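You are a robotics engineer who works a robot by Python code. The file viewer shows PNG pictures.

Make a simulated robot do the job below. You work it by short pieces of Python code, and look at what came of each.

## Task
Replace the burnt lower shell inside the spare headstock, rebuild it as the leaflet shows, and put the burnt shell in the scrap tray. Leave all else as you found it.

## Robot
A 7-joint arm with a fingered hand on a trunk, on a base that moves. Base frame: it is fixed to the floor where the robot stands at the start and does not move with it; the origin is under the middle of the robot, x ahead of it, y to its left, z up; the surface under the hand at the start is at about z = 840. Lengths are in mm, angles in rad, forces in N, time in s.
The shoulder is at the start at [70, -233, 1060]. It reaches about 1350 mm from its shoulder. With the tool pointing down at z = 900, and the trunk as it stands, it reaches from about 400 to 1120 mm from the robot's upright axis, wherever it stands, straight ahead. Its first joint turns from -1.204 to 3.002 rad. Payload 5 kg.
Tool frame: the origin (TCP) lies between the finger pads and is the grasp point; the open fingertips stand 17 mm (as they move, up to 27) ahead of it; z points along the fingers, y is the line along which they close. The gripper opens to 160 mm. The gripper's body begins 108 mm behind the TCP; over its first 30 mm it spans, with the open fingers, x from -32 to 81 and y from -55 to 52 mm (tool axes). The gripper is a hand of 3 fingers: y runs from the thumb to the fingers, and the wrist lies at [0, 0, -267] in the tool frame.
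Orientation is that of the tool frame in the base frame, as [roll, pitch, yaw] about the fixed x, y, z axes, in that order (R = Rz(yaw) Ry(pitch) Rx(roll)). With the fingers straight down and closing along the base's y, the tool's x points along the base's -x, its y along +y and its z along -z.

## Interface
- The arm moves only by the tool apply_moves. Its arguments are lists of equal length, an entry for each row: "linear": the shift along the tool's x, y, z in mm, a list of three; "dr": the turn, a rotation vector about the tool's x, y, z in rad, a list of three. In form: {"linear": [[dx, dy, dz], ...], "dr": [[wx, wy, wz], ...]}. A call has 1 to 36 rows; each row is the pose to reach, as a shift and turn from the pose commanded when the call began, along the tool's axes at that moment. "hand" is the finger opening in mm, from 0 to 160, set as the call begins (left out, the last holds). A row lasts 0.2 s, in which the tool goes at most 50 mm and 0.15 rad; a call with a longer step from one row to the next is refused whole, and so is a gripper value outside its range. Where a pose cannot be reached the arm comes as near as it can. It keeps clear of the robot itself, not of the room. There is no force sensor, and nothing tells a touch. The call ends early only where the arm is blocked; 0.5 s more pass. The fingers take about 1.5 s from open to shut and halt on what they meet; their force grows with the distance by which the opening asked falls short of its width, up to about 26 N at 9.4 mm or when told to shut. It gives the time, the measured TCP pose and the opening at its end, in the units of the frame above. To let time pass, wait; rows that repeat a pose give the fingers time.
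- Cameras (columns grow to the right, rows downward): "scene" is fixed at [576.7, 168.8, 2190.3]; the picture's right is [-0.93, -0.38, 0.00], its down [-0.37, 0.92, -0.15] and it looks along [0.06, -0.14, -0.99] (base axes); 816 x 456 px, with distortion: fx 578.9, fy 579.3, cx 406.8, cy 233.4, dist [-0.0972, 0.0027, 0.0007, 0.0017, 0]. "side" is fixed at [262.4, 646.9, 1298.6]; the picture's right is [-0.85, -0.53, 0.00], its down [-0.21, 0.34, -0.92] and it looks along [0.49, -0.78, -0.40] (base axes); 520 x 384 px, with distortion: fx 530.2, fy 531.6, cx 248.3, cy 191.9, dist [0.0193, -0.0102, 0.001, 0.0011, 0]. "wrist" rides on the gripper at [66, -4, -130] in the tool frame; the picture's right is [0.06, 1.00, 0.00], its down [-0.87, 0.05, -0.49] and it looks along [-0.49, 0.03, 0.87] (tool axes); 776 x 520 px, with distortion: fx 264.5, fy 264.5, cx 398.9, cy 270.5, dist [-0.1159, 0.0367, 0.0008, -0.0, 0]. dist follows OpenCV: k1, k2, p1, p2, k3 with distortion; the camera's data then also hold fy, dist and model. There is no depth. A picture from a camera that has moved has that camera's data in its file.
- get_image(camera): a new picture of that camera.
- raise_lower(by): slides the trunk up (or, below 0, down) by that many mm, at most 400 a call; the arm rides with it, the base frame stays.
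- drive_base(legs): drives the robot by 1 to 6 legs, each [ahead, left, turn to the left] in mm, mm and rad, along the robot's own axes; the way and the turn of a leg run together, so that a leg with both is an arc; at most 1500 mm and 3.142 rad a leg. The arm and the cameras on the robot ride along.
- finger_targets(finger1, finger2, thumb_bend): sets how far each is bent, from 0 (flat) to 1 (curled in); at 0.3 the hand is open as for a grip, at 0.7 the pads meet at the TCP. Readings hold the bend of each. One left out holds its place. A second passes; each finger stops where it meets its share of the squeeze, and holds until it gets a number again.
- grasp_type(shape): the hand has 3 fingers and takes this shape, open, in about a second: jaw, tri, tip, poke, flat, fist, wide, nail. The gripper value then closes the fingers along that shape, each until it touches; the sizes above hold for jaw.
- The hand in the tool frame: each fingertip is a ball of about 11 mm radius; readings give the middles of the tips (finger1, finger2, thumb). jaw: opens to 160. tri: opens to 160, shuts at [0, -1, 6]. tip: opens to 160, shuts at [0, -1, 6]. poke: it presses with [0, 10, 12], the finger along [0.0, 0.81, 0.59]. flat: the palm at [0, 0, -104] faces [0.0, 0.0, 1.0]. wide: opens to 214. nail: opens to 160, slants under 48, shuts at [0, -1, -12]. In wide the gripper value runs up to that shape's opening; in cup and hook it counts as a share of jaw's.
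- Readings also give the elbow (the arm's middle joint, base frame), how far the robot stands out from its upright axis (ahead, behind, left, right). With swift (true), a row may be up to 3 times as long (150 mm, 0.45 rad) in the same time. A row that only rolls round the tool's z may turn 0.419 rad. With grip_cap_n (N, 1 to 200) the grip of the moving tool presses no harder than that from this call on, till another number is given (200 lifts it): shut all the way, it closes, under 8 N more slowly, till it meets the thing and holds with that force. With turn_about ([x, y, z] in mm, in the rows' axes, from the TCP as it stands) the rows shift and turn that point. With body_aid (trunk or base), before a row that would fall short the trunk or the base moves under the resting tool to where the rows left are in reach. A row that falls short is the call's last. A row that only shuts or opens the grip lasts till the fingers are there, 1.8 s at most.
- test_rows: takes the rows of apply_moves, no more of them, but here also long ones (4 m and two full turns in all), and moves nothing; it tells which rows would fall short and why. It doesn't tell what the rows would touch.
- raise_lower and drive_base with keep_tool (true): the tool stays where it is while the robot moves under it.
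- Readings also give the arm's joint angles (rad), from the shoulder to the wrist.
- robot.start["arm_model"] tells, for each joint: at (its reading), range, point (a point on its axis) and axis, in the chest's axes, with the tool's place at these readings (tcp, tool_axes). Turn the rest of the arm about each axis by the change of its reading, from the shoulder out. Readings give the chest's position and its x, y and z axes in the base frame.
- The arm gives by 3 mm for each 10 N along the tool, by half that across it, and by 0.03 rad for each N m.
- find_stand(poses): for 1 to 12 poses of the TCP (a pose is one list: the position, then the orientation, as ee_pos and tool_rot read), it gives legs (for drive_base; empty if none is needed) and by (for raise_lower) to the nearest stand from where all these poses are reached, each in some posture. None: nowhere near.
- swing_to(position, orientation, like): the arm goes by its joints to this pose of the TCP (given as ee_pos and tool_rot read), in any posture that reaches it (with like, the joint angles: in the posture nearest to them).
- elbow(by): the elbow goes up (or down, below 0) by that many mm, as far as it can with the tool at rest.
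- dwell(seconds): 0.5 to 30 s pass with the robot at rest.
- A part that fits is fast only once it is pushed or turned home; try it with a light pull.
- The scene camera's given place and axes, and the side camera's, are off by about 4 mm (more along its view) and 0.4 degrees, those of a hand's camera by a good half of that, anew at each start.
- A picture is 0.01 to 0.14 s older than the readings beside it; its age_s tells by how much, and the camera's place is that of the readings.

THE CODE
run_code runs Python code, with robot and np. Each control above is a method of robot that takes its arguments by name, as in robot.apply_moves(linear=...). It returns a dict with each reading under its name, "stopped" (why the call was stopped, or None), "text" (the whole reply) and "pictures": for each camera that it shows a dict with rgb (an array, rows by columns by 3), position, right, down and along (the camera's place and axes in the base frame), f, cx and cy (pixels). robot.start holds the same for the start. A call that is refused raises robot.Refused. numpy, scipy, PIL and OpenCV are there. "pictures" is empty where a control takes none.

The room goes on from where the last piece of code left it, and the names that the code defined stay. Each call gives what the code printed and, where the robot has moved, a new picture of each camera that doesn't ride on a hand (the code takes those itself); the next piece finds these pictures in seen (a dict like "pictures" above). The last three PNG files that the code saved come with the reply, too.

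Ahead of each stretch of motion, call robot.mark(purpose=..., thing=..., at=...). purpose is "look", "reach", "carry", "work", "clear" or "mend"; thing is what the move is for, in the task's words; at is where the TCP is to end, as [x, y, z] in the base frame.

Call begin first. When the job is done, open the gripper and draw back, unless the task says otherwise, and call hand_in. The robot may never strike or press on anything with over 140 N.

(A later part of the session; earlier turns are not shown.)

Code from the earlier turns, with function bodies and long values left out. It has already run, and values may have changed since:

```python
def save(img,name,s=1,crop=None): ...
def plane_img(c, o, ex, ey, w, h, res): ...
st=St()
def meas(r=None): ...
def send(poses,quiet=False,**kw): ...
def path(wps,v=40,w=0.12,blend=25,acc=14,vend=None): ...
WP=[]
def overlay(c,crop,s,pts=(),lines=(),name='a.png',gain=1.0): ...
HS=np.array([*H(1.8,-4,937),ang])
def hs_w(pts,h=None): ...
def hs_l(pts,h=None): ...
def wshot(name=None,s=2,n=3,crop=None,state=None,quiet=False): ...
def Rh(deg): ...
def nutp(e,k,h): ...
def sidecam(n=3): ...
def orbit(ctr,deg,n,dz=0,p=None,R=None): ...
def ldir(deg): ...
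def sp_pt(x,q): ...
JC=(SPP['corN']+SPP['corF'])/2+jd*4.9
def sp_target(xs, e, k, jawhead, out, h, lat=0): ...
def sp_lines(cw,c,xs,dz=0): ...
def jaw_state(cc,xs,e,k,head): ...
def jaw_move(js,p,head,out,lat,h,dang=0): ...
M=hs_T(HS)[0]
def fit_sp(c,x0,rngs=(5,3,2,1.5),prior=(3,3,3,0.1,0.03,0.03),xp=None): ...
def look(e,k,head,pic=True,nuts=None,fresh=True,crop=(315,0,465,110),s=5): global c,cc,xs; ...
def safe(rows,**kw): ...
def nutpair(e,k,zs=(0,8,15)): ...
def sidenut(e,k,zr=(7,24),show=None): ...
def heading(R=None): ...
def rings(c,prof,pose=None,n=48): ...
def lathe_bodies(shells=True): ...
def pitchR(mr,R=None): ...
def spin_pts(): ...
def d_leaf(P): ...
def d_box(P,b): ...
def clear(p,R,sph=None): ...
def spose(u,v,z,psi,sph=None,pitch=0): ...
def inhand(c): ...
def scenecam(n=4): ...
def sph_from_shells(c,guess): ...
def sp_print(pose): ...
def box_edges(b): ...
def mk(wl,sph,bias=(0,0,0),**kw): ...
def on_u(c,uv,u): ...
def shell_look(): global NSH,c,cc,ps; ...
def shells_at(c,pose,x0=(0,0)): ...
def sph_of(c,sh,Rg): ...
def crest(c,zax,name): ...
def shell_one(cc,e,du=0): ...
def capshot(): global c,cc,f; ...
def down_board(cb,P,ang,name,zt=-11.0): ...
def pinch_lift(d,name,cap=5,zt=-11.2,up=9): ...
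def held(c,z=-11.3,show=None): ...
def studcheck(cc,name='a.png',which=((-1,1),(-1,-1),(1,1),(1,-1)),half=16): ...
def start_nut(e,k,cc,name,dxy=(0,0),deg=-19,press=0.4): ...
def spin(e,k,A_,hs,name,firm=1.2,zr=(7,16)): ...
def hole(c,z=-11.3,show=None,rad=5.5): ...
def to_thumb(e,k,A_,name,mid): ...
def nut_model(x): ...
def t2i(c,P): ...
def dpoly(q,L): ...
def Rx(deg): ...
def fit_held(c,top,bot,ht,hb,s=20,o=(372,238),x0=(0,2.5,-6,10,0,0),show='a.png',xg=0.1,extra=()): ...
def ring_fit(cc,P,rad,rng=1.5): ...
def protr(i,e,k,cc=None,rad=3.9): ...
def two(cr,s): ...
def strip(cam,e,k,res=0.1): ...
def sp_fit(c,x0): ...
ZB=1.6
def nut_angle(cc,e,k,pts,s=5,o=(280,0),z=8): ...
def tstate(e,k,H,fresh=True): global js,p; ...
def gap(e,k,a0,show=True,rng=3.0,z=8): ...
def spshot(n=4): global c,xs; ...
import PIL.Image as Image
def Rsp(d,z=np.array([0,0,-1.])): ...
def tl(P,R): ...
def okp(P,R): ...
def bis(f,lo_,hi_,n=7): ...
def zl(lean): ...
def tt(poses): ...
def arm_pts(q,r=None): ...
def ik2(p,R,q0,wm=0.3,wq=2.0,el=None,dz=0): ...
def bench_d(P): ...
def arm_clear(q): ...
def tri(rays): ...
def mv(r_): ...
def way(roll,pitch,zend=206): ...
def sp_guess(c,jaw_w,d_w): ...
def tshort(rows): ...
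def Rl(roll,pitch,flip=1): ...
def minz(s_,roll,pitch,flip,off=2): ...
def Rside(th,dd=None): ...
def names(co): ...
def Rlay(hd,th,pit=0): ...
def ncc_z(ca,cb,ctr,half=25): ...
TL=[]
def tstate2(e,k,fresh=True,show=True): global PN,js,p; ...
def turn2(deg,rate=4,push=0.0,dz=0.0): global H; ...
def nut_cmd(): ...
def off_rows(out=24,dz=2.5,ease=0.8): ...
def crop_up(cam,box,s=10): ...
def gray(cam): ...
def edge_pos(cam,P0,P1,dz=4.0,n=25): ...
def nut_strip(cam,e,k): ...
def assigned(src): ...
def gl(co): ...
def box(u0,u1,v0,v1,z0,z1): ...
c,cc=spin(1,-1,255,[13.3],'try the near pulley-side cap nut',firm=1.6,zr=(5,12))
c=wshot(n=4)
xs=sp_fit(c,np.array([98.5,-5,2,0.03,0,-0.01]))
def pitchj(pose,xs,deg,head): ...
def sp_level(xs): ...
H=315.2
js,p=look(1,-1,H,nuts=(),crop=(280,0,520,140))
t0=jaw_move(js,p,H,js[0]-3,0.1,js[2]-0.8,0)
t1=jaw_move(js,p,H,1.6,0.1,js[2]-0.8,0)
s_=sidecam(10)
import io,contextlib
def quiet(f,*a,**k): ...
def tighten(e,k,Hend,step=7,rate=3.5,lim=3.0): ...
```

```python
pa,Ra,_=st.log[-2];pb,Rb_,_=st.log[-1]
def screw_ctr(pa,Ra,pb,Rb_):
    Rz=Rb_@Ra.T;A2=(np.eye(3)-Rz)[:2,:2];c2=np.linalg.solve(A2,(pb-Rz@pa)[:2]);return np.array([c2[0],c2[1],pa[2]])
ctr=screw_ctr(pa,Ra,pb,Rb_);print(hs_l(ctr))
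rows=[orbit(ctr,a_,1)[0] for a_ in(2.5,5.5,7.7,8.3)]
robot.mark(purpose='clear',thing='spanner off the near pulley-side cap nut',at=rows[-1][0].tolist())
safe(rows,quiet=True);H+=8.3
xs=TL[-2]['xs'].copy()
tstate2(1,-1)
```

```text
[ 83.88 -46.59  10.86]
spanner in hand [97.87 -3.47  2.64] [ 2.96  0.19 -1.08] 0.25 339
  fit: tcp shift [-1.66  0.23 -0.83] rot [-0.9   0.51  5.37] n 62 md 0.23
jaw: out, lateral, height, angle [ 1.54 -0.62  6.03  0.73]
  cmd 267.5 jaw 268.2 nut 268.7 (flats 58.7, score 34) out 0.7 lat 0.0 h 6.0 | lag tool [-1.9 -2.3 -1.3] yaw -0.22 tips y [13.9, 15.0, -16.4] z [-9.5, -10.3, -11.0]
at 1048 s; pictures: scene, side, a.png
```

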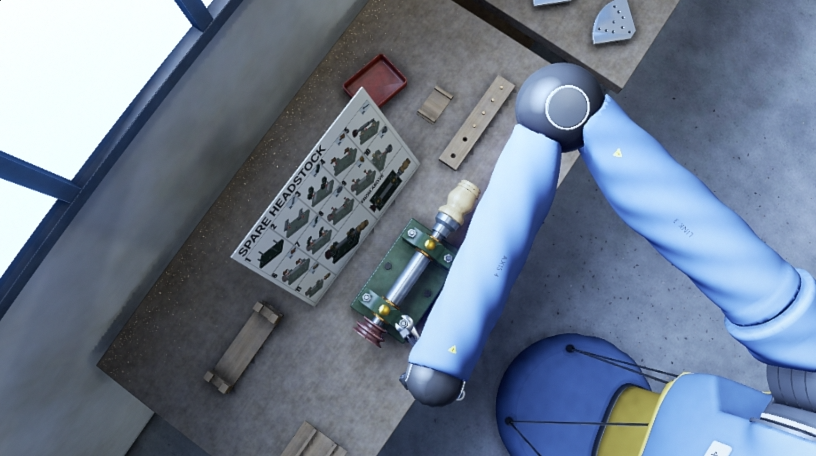

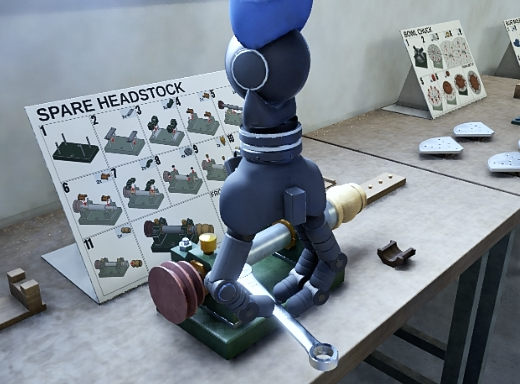

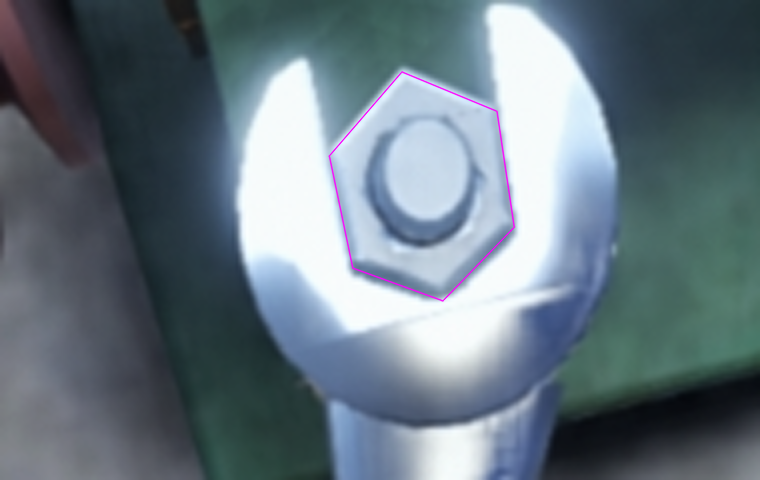

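```python
def nutsq(show=True):
    (js_,p_),txt=quiet(look,E0,K0,H,nuts=(),crop=(300,0,490,120),s=4,pic=show)
    print('  xs',np.round(xs[:3],1),np.round(np.degrees(xs[3:]),1),'jaw',np.round(js_,1),'tips',st.last['fingertips'],st.last['opening'],'ee z %.1f'%(st.last['ee_pos'][2]-HS[2]));return js_,p_
E0,K0=1,-1
p0=st.p.copy();Hd=268.4
r=send([(p0-ldir(Hd)*k_,st.R) for k_ in(1.5,4,6.5,8)],quiet=True)
js,p=nutsq()
```

```text
xs [97.9 -4.   2.8] [ 3.2  0.1 -1.1] jaw [ 8.2 -0.7  6.1  0.5] tips [[14.8, 13.9, -9.5], [-15.3, 15.0, -10.3], [-0.3, -16.4, -11.0]] 5.3 ee z 11.5
at 1052 s; pictures: scene, side, a.png
```

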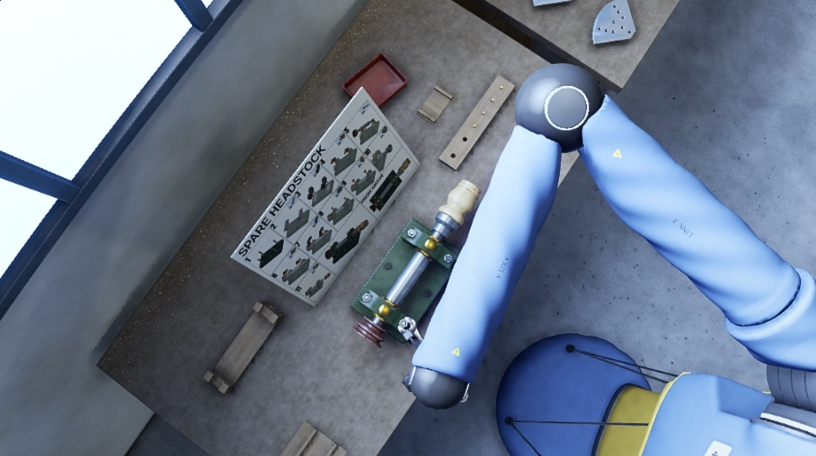

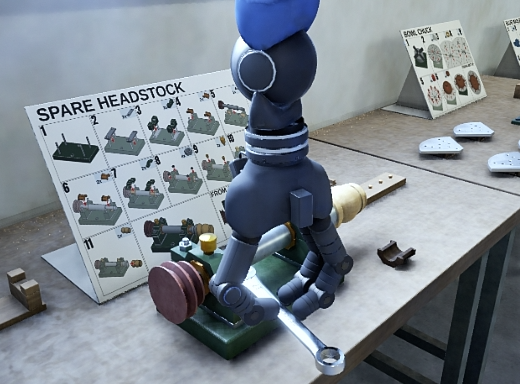

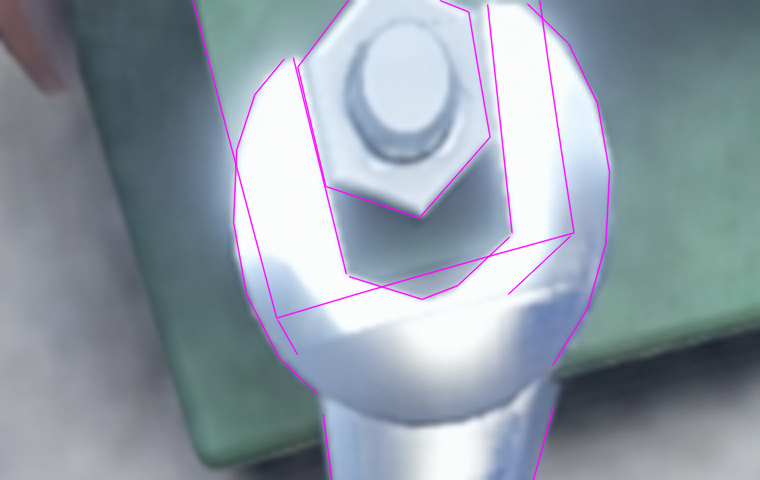

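```python
def h_ee():
    pe,Re=meas();return (pe+Re@sp_pt(xs,JC))[2]-HS[2]+ZB
print('h_ee',h_ee())
p1=st.p.copy()
Hn=310.5
up=pitchj(sp_target(sp_level(xs),-1,-1,Hn,22,46),xs,3,Hn)
print(hs_l(up[0]),heading(up[1])%360)
rows=[(p1-ldir(Hd)*k_+[0,0,z_],st.R) for k_,z_ in((3,0),(8,0.2),(13,0.6),(17,2))]
pe_=rows[-1][0];stp=st.p;st.p=pe_
rows+=path([(pe_-ldir(Hd)*2+[0,0,32],st.R,14),(hs_w([40,-135,56]),Rh(176),28),(hs_w([-90,-142,58]),Rh(198),28),(up[0],up[1],20)],v=28,acc=7,blend=22,w=0.10)
st.p=stp
print([np.round(hs_l(P+R2@sp_pt(xs,JC))).astype(int).tolist() for P,R2 in rows])
robot.mark(purpose='carry',thing='spanner to the near chuck-side cap nut',at=up[0].tolist())
r=safe(rows);H=Hn;E0,K0=-1,-1
js,p=look(-1,-1,H,nuts=(),crop=(280,0,520,140),pic=False)
print('ee z',st.last['ee_pos'][2]-HS[2],h_ee())
g=gap(-1,-1,40)
print('Pn',sidenut(1,-1,zr=(6,10)))
```

```text
h_ee 5.875853939854528
[-143.16 -151.81   54.23] 204.63503224199442
[[84, -60, 4], [84, -65, 4], [84, -70, 4], [84, -74, 6], [84, -74, 12], [84, -75, 24], [81, -72, 33], [73, -66, 41], [59, -54, 46], [42, -42, 51], [23, -38, 53], [3, -40, 54], [-17, -43, 54], [-37, -46, 55], [-54, -50, 54], [-70, -55, 52], [-85, -60, 49], [-95, -63, 47], [-99, -65, 46]]
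t 1056.0 pos [422.7 -17.5 991. ] H [-140.65 -157.79  991.  ] err [-2.57  2.45  1.72] rot err [-1.6 -2.2  0.6] open 4.4 stop None
   tips [[14.9, 14.7, -8.4], [-14.2, 14.8, -9.0], [-0.2, -17.8, -12.6]] q [2.009, 0.82, -2.168, 2.344, -1.239, 0.059, -1.92]
spanner in hand [98.13 -3.18  2.53] [ 3.67  0.2  -1.  ] 0.24 341
  fit: tcp shift [-0.44  1.12  0.68] rot [-0.61 -1.17 -0.13] n 27 md 0.14
jaw: out, lateral, height, angle [23.05  2.15 52.91 -0.12]
ee z 55.95407680614824 49.796546638599786
  nut flats 57.3 (score 37, off [-0.7 -1.9]) -> jaw heading wanted 327.3; out, lat, h, angle [ 20.07   8.71  52.12 -16.93] ee z 56.0
Pn (np.float64(47.1), np.float64(7.98), np.float64(58.8))
at 1056 s; pictures: scene, side, a.png
```

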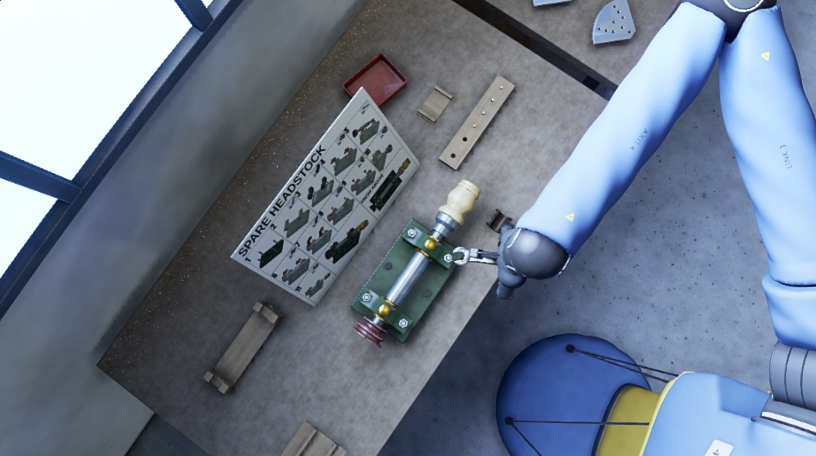

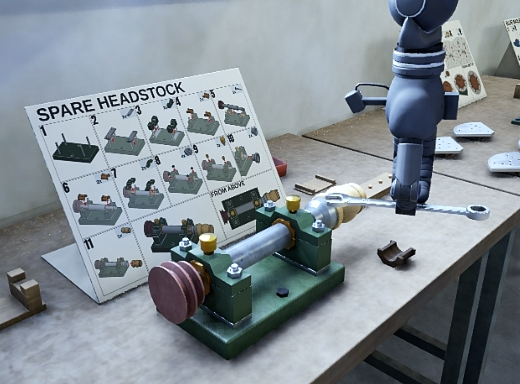

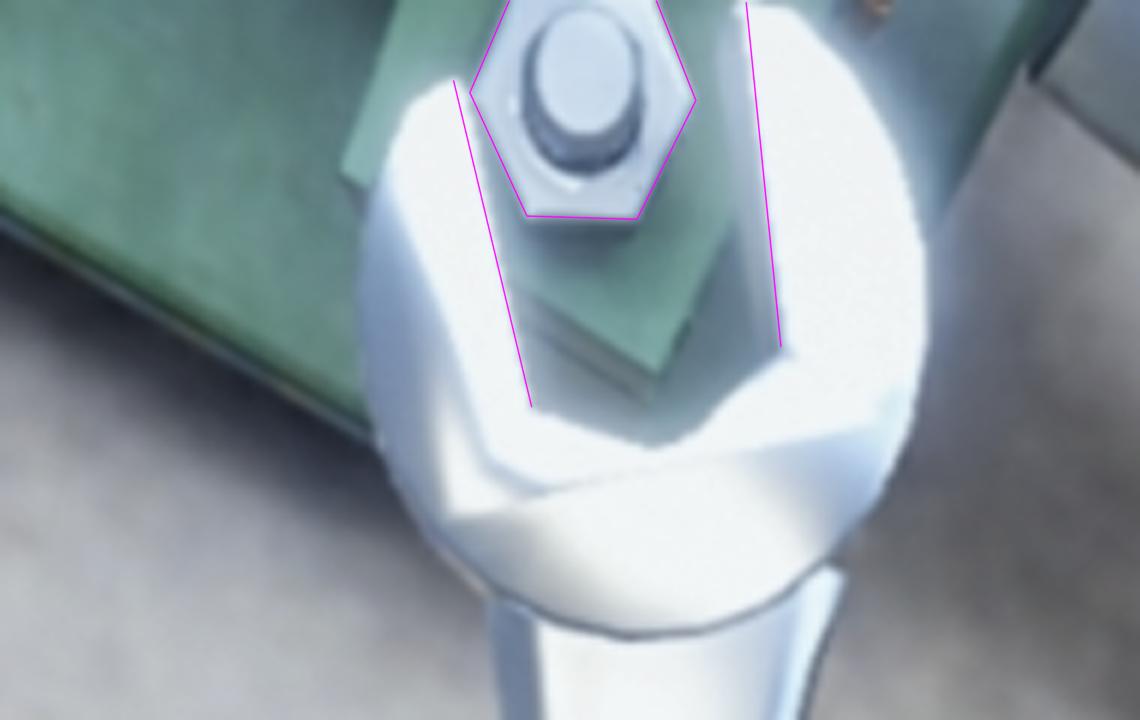

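```python
def roll_scan(c,xs):
    out=[]
    for rl in(-6,0,4,8,12,16,22):
        x0=xs.copy();x0[3]=np.radians(rl)
        x_,uv,ln,md=fit_sp(c,x0,rngs=(3,2,1.5),prior=(3,3,3,0.001,0.03,0.03),xp=x0);out.append((rl,round(md,3),len(uv),round(x_[2],1)))
    return out
print(roll_scan(c,xs))
save(np.concatenate([WP[i]['rgb'][0:400,350:470] for i in (333,335,len(WP)-4,len(WP)-2,len(WP)-1)],1),'a.png',3)
s_=sidecam(12);save(s_['rgb'],'b.png',8,(310,175,510,235))
sc2=scenecam(12)
save(np.concatenate([plane_img(sc2,nutp(e,k,8)+M[:,0]*-18+M[:,1]*18,M[:,0],-M[:,1],36,36,0.1) for e,k in((1,-1),(1,1),(-1,-1),(-1,1))]+[nutpair(1,-1)[0][:360],nutpair(1,-1)[1][:360]],1).astype(np.uint8),'t.png',1)
```

```text
[(-6, np.float64(0.375), 312, np.float64(1.0)), (0, np.float64(0.337), 330, np.float64(1.5)), (4, np.float64(0.291), 341, np.float64(1.7)), (8, np.float64(0.278), 347, np.float64(1.1)), (12, np.float64(0.257), 333, np.float64(-0.4)), (16, np.float64(0.341), 311, np.float64(0.3)), (22, np.float64(0.235), 259, np.float64(-2.5))]
at 1056 s; pictures: a.png, b.png
```

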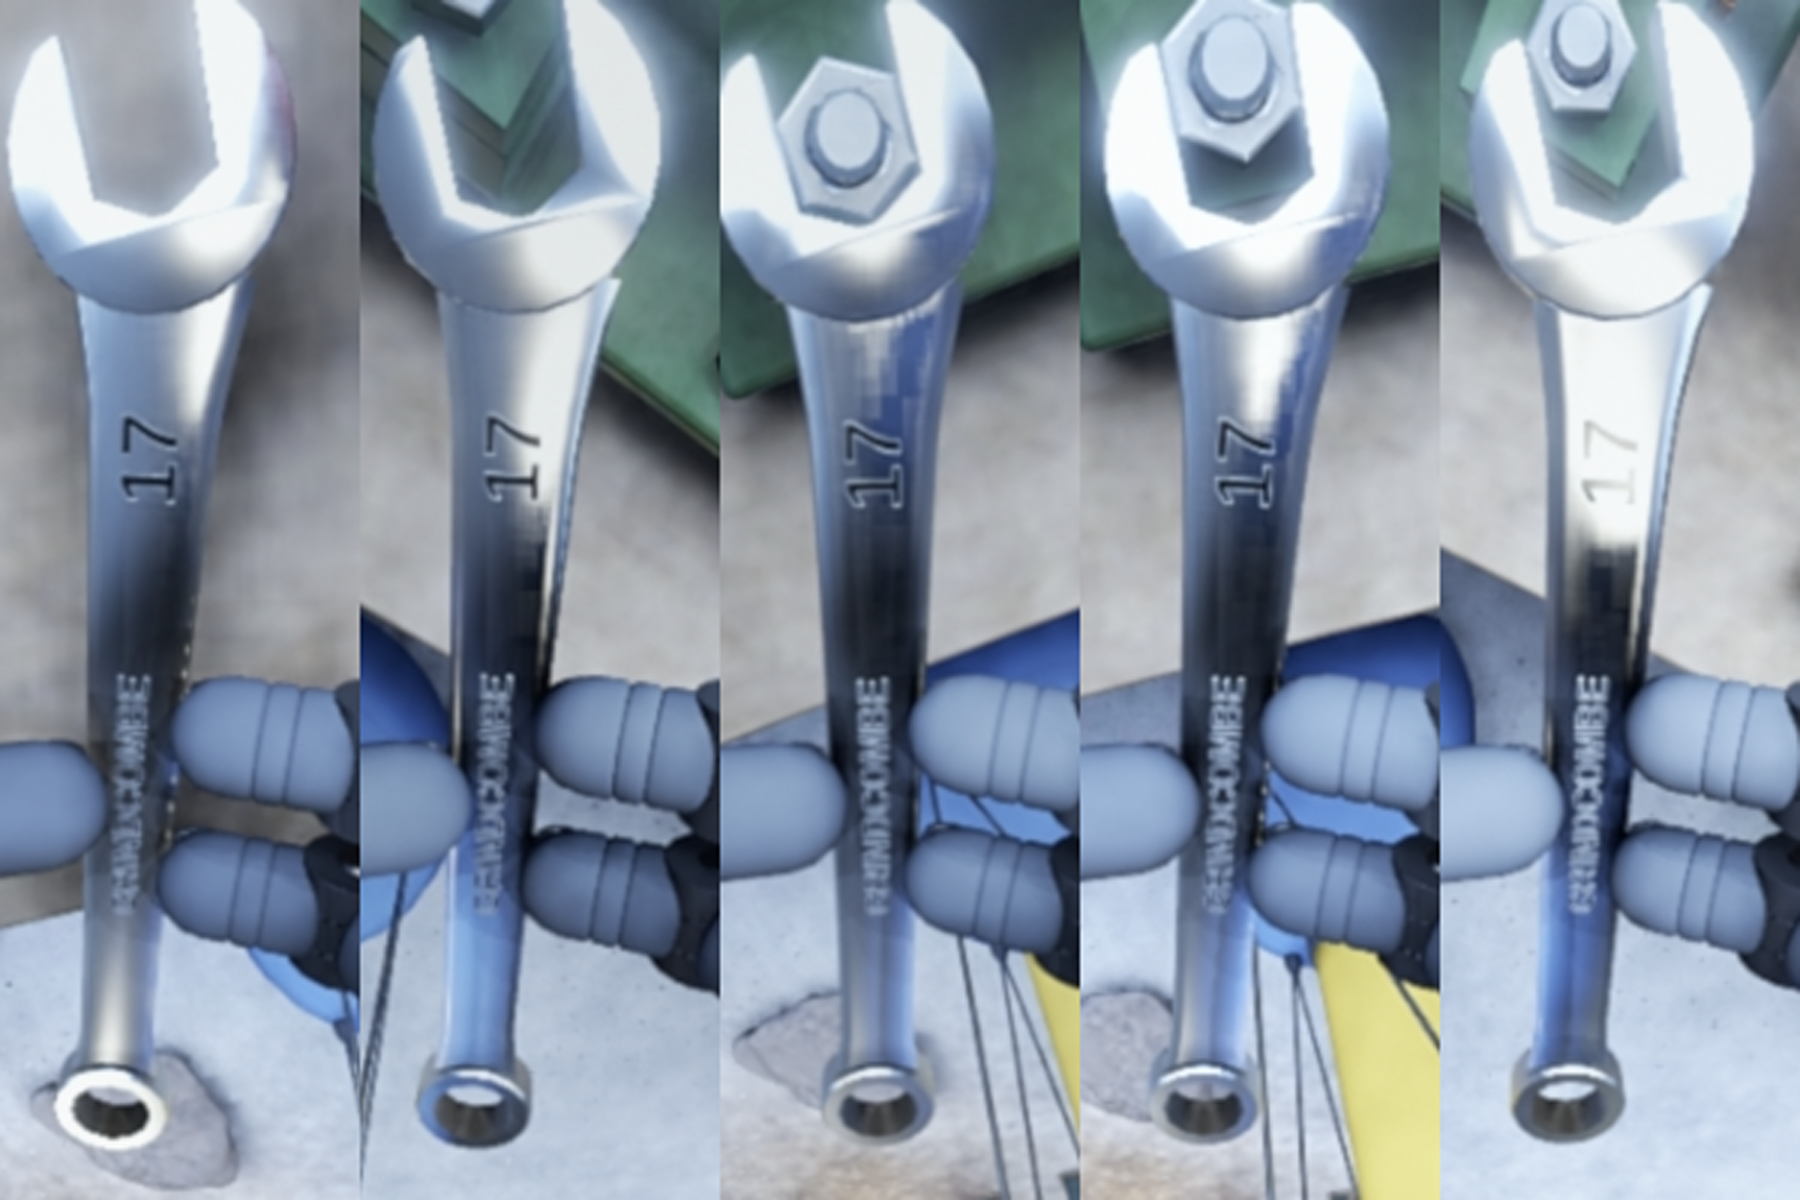

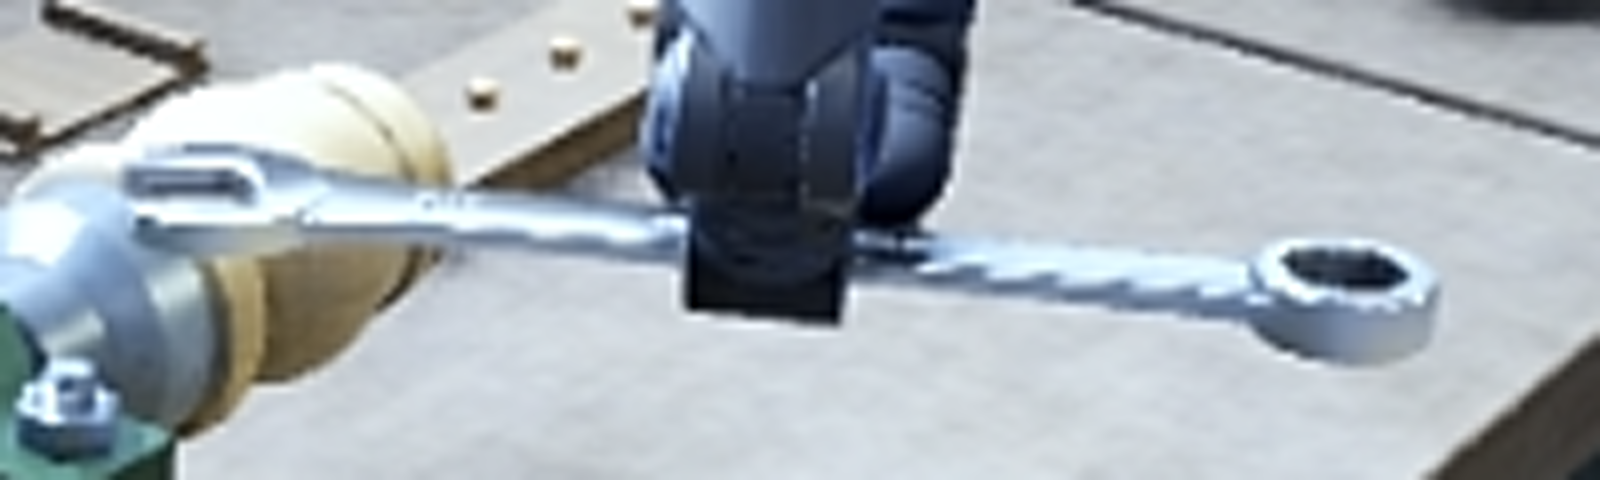

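```python
Image.open('t.png').save('c.png')
PL=hs_w([-372,-66,0]);PL[2]=843.5;RLy=Rh(152)
rows=path([(hs_w([-230,-120,58]),Rh(185),26),(hs_w([-355,-72,45]),Rh(156),26),(PL+[0,0,60],RLy,24),(PL+[0,0,12],RLy,16),(PL,RLy,5)],v=26,acc=6,blend=25,w=0.09)
print([np.round(hs_l(P+R2@sp_pt(xs,JC))).astype(int).tolist() for P,R2 in rows])
robot.mark(purpose='mend',thing='spanner',at=list(PL))
r=safe(rows)
c=wshot(n=3)
P=st.p.copy();P[2]=838.8
r=send([(st.p,st.R),(st.p*0.5+P*0.5,st.R),(P,st.R)],hand=26,grip_cap_n=5)
c=wshot(n=4)
x_=sp_fit(c,np.array([98.3,-3.5,0,0.0,0,-0.015]));print(sp_pt(x_,[-480+x_[0],188,-82.7]))
```

```text
[[-106, -62, 47], [-118, -57, 48], [-137, -50, 49], [-162, -41, 51], [-191, -31, 53], [-221, -22, 54], [-250, -13, 53], [-280, -5, 51], [-310, 2, 48], [-339, 9, 46], [-368, 14, 44], [-389, 18, 34], [-400, 20, 16], [-407, 21, -6], [-412, 22, -26], [-414, 22, -42], [-415, 22, -57], [-415, 22, -71], [-415, 22, -81], [-415, 22, -86], [-415, 22, -90], [-415, 22, -94]]
t 1060.8 pos [ 457.6 -260.9  845.9] H [-370.56  -70.58  845.9 ] err [-2.34  0.97  2.4 ] rot err [3.9 0.6 2.1] open 4.5 stop None
   tips [[15.0, 14.8, -9.4], [-15.1, 14.9, -9.9], [-0.2, -17.8, -12.6]] q [1.719, 1.264, -2.121, 2.023, -1.182, -0.138, -1.723]
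pic 348 tcp local [-370.75  -67.47  -89.3 ] off cmd [ 1.25 -1.47  2.24] rot [ 4.4 -2.5  2.6]
t 1062.7 pos [ 458.8 -260.7  840.9] H [-370.1   -69.46  840.9 ] err [-1.14  1.17  2.1 ] rot err [ 2.7 -2.3  4.1] open 25.9 stop None
   tips [[14.4, 23.9, -12.2], [-15.0, 23.7, -11.0], [-0.1, -24.9, -13.2]] q [1.712, 1.262, -2.122, 2.019, -1.173, -0.145, -1.724]
pic 349 tcp local [-372.14  -69.35  -94.06] off cmd [-0.14 -3.35  2.19] rot [ 0.1 -2.2  2.3]
spanner in hand [97.73 -3.76  0.94] [ 1.95  0.06 -0.98] 0.35 403
[ 0.05 -0.29  1.34]
at 1063 s; pictures: scene, side, sp.png
```

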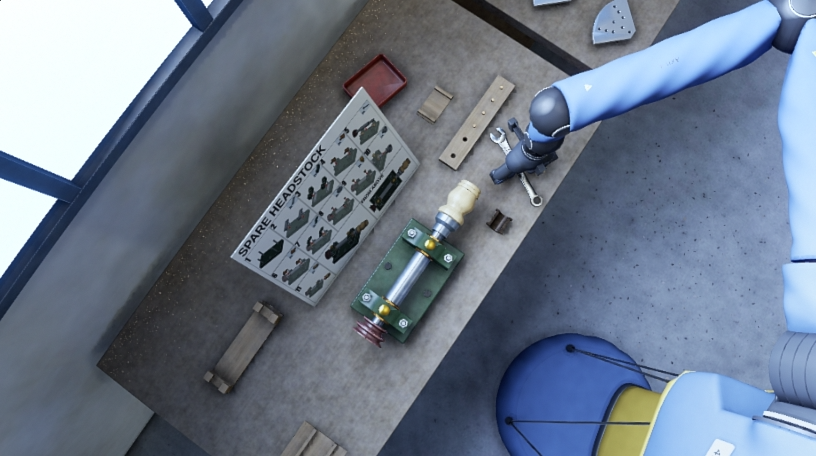

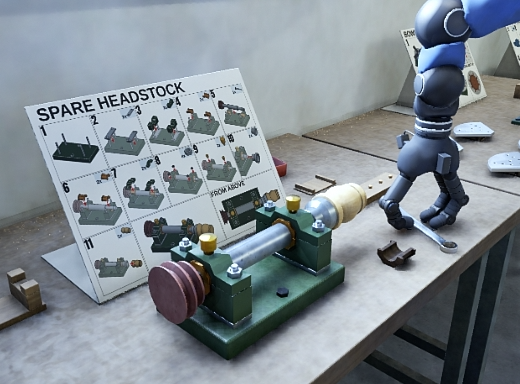

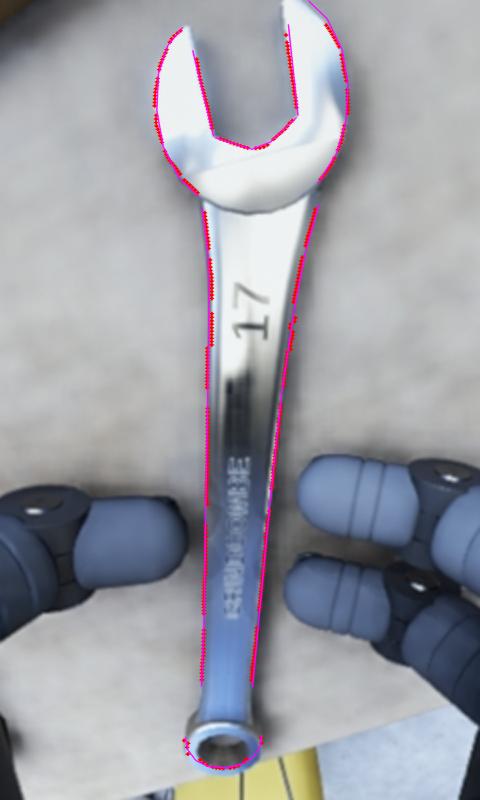

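```python
P=st.p.copy();P[2]=835.8
r=send([(st.p*0.5+P*0.5,st.R),(P,st.R)])
c=wshot(n=4)
x_=sp_fit(c,np.array([97.7,-3.8,-1.0,0.034,0,-0.015]))
save(np.concatenate([WP[i]['rgb'][200:400,300:500] for i in (349,len(WP)-1)],1),'a.png',4)
```

```text
t 1063.3 pos [ 458.5 -260.9  838.8] H [-370.36  -69.71  838.8 ] err [-1.44  0.97  3.  ] rot err [2.5 0.5 4.1] open 26.0 stop None
   tips [[14.4, 23.9, -12.2], [-14.9, 23.9, -12.4], [-0.1, -24.9, -13.2]] q [1.707, 1.258, -2.122, 2.016, -1.169, -0.145, -1.726]
pic 350 tcp local [-371.73  -65.96  -96.87] off cmd [0.27 0.04 2.38] rot [ 1.4 -1.5  2.6]
spanner in hand [97.68 -3.3  -0.39] [ 1.53 -0.01 -0.82] 0.27 307
at 1063 s; pictures: scene, side, sp.png, a.png
```

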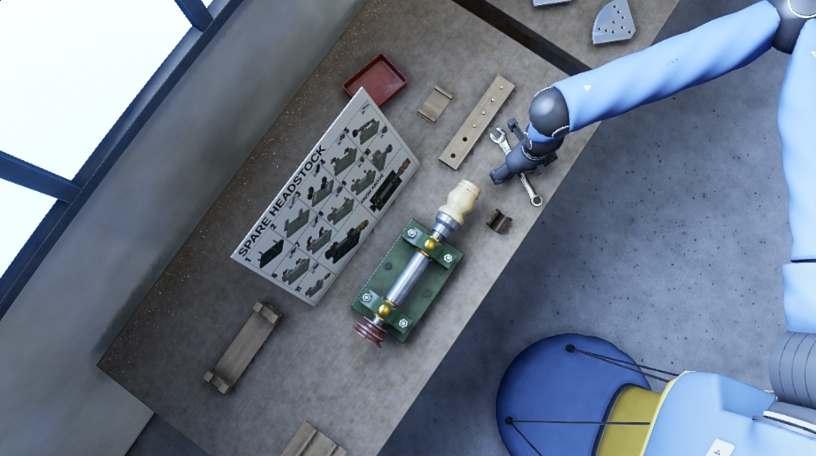

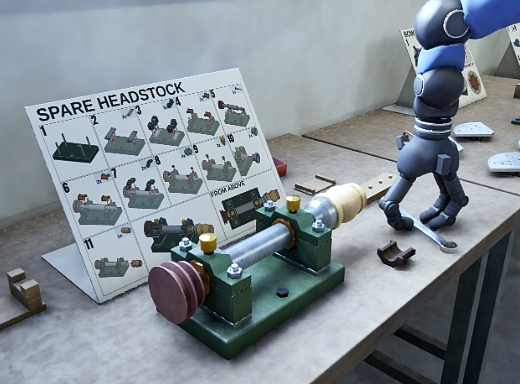

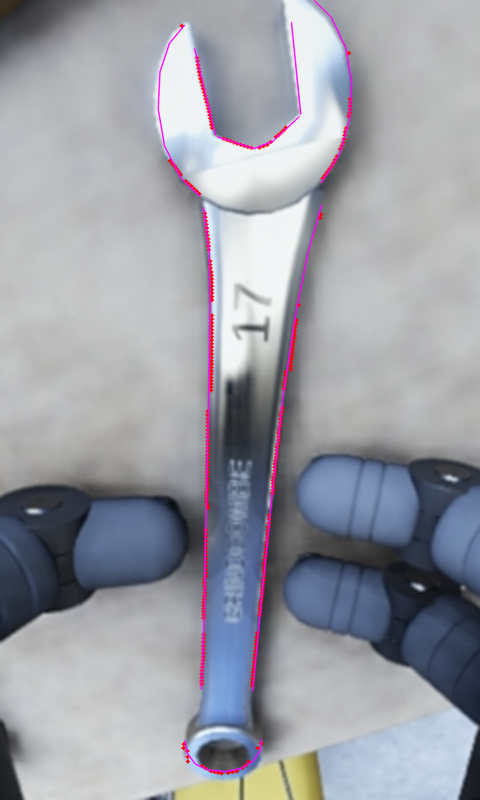

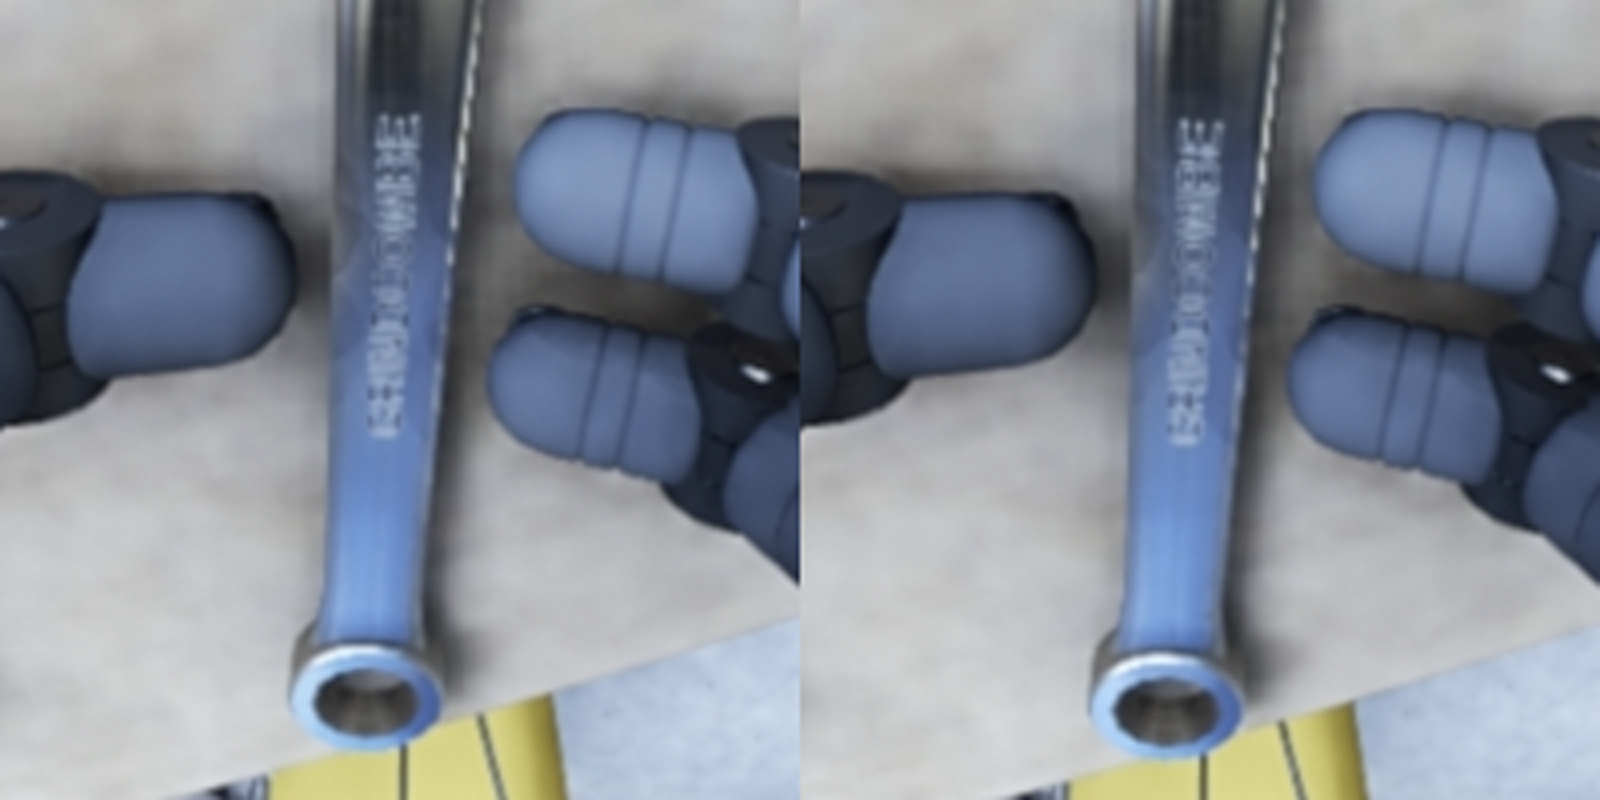

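```python
P=st.p.copy();P[2]=834.6
r=send([(P,st.R)]*3,hand=0,grip_cap_n=5)
c=wshot(n=4)
x_=sp_fit(c,np.array([97.7,-3.8,-1.0,0.03,0,-0.015]))
p0=st.p.copy()
robot.mark(purpose='mend',thing='spanner',at=list(p0+[0,0,25]))
r=send([(p0+[0,0,z_],st.R) for z_ in(0.5,1.5,3,6,12,19,24,25)],hand=0,grip_cap_n=12)
c=wshot(n=4)
xs=sp_fit(c,x_)
save(np.concatenate([WP[i]['rgb'][200:400,340:460] for i in (333,350,len(WP)-2,len(WP)-1)],1),'a.png',4)
```

```text
t 1064.3 pos [ 458.8 -262.   838. ] H [-371.37  -69.17  838.  ] err [-1.14 -0.13  3.4 ] rot err [ 1.2 -1.   4.1] open 13.9 stop None
   tips [[15.0, 15.2, -12.7], [-15.2, 15.4, -11.8], [0.6, -20.3, -13.9]] q [1.707, 1.26, -2.122, 2.014, -1.168, -0.147, -1.73]
pic 351 tcp local [-371.91  -66.79  -96.81] off cmd [ 0.09 -0.79  3.63] rot [ 2.3 -1.1  2.8]
spanner in hand [97.33 -5.74 -1.26] [ 2.94 -0.27 -1.73] 0.33 304
t 1066.3 pos [ 458.8 -260.8  860.4] H [-370.2   -69.44  860.4 ] err [-1.14  1.07  0.8 ] rot err [ 2.7 -2.3  4.1] open 9.1 stop None
   tips [[15.0, 13.8, -10.5], [-14.6, 13.9, -11.3], [-0.3, -18.7, -12.4]] q [1.733, 1.274, -2.1, 2.037, -1.211, -0.129, -1.716]
pic 352 tcp local [-371.09  -68.87  -74.17] off cmd [ 0.91 -2.87  1.28] rot [ 2.7 -2.5  1.1]
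spanner in hand [95.47 -4.89 -0.11] [ 4.28 -0.21 -1.2 ] 0.33 294
at 1066 s; pictures: scene, side, sp.png, a.png
```

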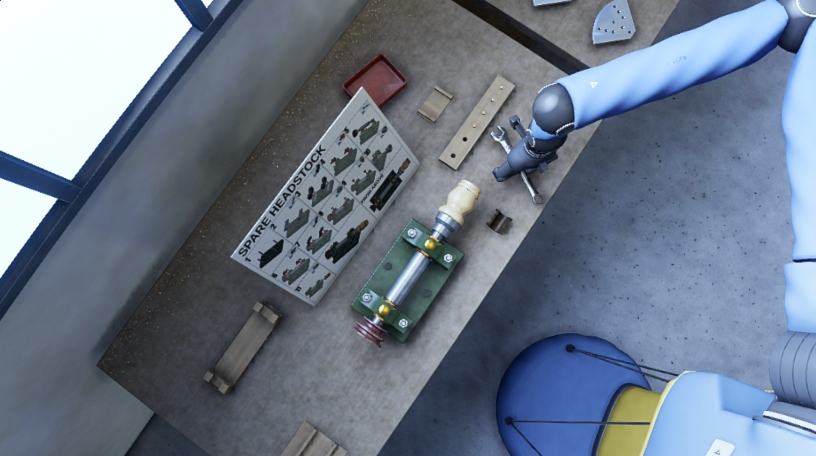

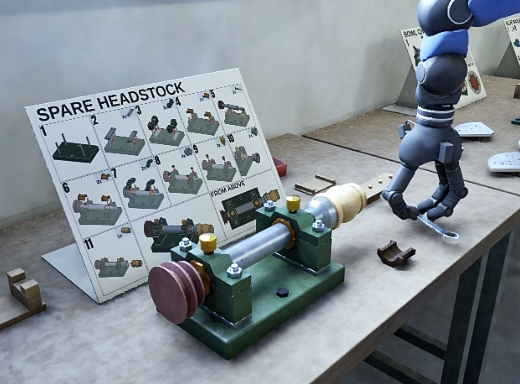

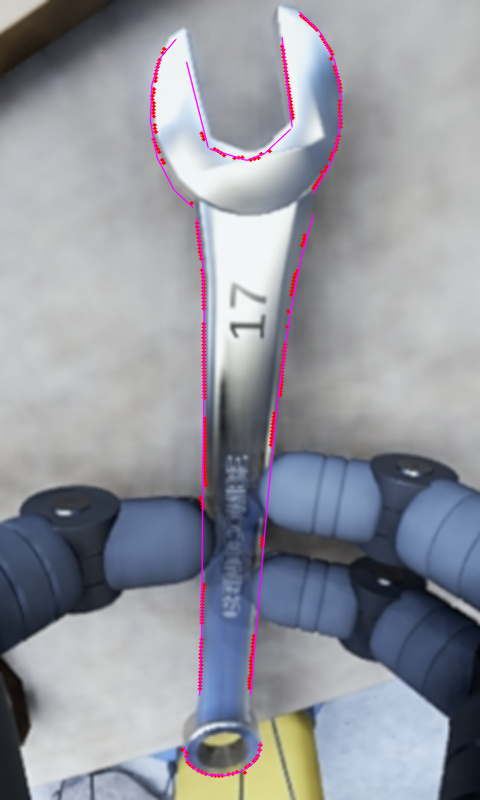

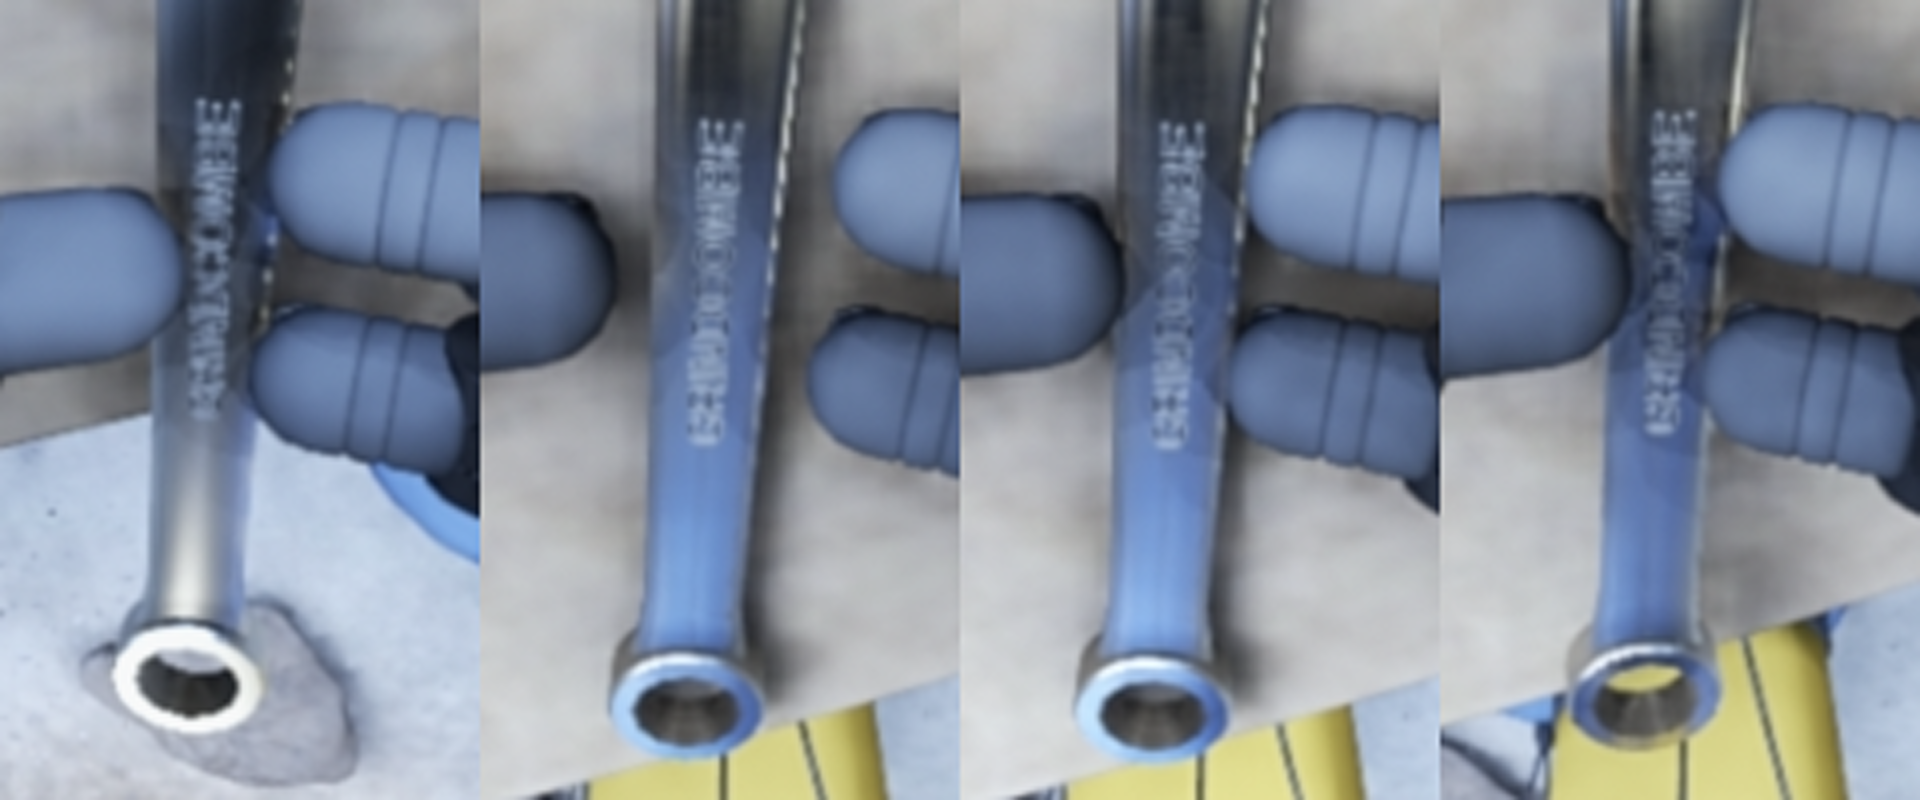

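```python
xs=sp_fit(c,np.array([97.6,-4.9,0.5,0.035,0,-0.018]));print(roll_scan(c,xs))
Hn=327.5
up=pitchj(sp_target(sp_level(xs),-1,-1,Hn,22,44),xs,3,Hn)
print(hs_l(up[0]),heading(up[1])%360)
rows=path([(st.p+[0,0,70],st.R,24),(hs_w([-345,-85,50]),Rh(162),26),(hs_w([-240,-120,58]),Rh(200),26),(up[0],up[1],20)],v=26,acc=6,blend=28,w=0.10)
print([np.round(hs_l(P+R2@sp_pt(xs,JC))).astype(int).tolist() for P,R2 in rows])
robot.mark(purpose='carry',thing='spanner to the near chuck-side cap nut',at=up[0].tolist())
r=safe(rows);H=Hn;E0,K0=-1,-1
js,p=look(-1,-1,H,nuts=(),crop=(280,0,520,140),pic=False)
print('ee z',st.last['ee_pos'][2]-HS[2],h_ee())
g=gap(-1,-1,58)
print(roll_scan(c,xs))
```

```text
spanner in hand [97.34 -4.45  1.06] [ 2.87  0.08 -1.03] 0.39 293
[(-6, np.float64(0.376), 294, np.float64(5.9)), (0, np.float64(0.359), 308, np.float64(6.2)), (4, np.float64(0.421), 320, np.float64(4.1)), (8, np.float64(0.374), 320, np.float64(2.7)), (12, np.float64(0.425), 325, np.float64(1.7)), (16, np.float64(0.373), 295, np.float64(-0.1)), (22, np.float64(0.432), 286, np.float64(1.7))]
[-171.17 -129.4    50.44] 221.7549114855819
[[-414, 22, -72], [-414, 22, -61], [-414, 22, -45], [-413, 22, -24], [-407, 20, -3], [-394, 16, 19], [-377, 11, 38], [-356, 7, 48], [-332, 4, 51], [-308, -1, 52], [-284, -6, 53], [-260, -12, 54], [-235, -19, 55], [-211, -27, 56], [-189, -33, 55], [-165, -40, 52], [-141, -47, 49], [-121, -53, 46], [-109, -58, 45], [-103, -60, 44]]
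t 1070.8 pos [438.4 -51.9 987.3] H [-170.79 -134.96  987.3 ] err [-2.73  0.21  1.82] rot err [ 0.1 -0.4 -1.3] open 8.4 stop None
   tips [[15.3, 13.8, -10.5], [-14.6, 13.9, -11.3], [-0.3, -18.7, -12.4]] q [1.969, 0.892, -2.135, 2.306, -1.293, 0.026, -2.311]
spanner in hand [95.68 -5.31  0.82] [ 3.33 -0.3  -1.55] 0.33 293
  fit: tcp shift [ 0.92 -0.03 -0.1 ] rot [ 0.9  -0.21 -0.08] n 26 md 0.09
jaw: out, lateral, height, angle [23.92  2.26 47.08  0.51]
ee z 52.25407680614819 47.75111354083649
  nut flats 59.3 (score 36, off [-2.6 -0.7]) -> jaw heading wanted 329.3; out, lat, h, angle [22.05  3.22 47.11 -1.23] ee z 52.3
[(-6, np.float64(0.24), 255, np.float64(1.4)), (0, np.float64(0.31), 275, np.float64(1.3)), (4, np.float64(0.309), 299, np.float64(0.3)), (8, np.float64(0.372), 325, np.float64(0.6)), (12, np.float64(0.387), 324, np.float64(-0.0)), (16, np.float64(0.385), 320, np.float64(-1.9)), (22, np.float64(0.331), 289, np.float64(-1.9))]
at 1071 s; pictures: scene, side, sp.png, a.png
```

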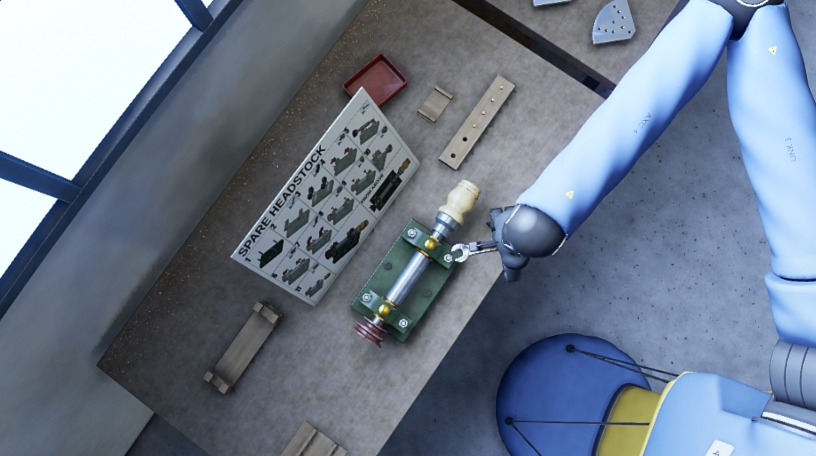

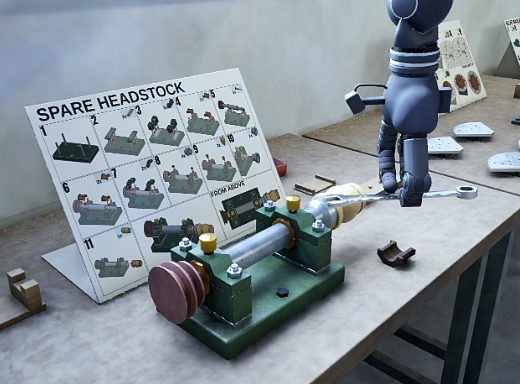

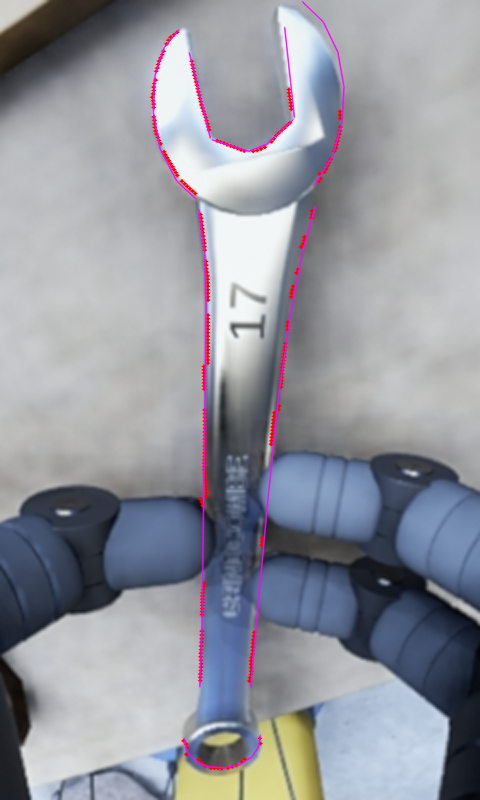

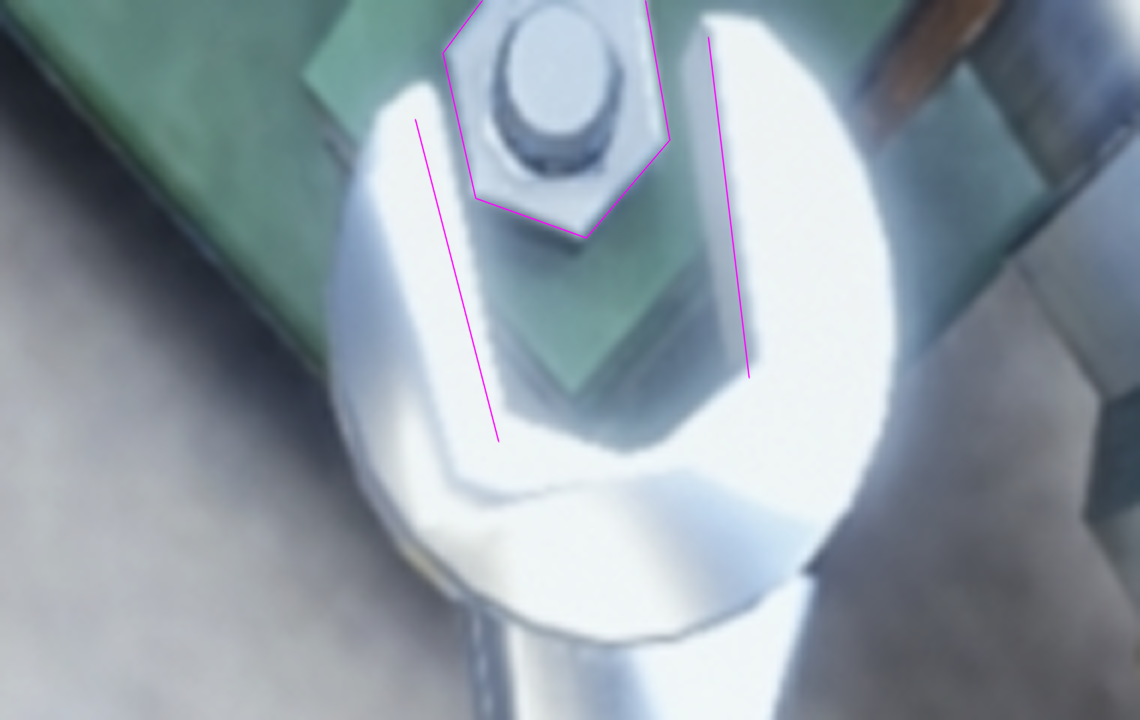

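```python
save(np.concatenate([WP[i]['rgb'][0:110,350:460] for i in (350,351,352,353)],1),'a.png',4)
save(np.concatenate([WP[i]['rgb'][350:400,365:415] for i in (347,350,351,352,353)],1),'c.png',8)
s_=sidecam(12);save(s_['rgb'],'b.png',9,(305,170,490,225))
```

```text
at 1071 s; pictures: a.png, c.png, b.png
```

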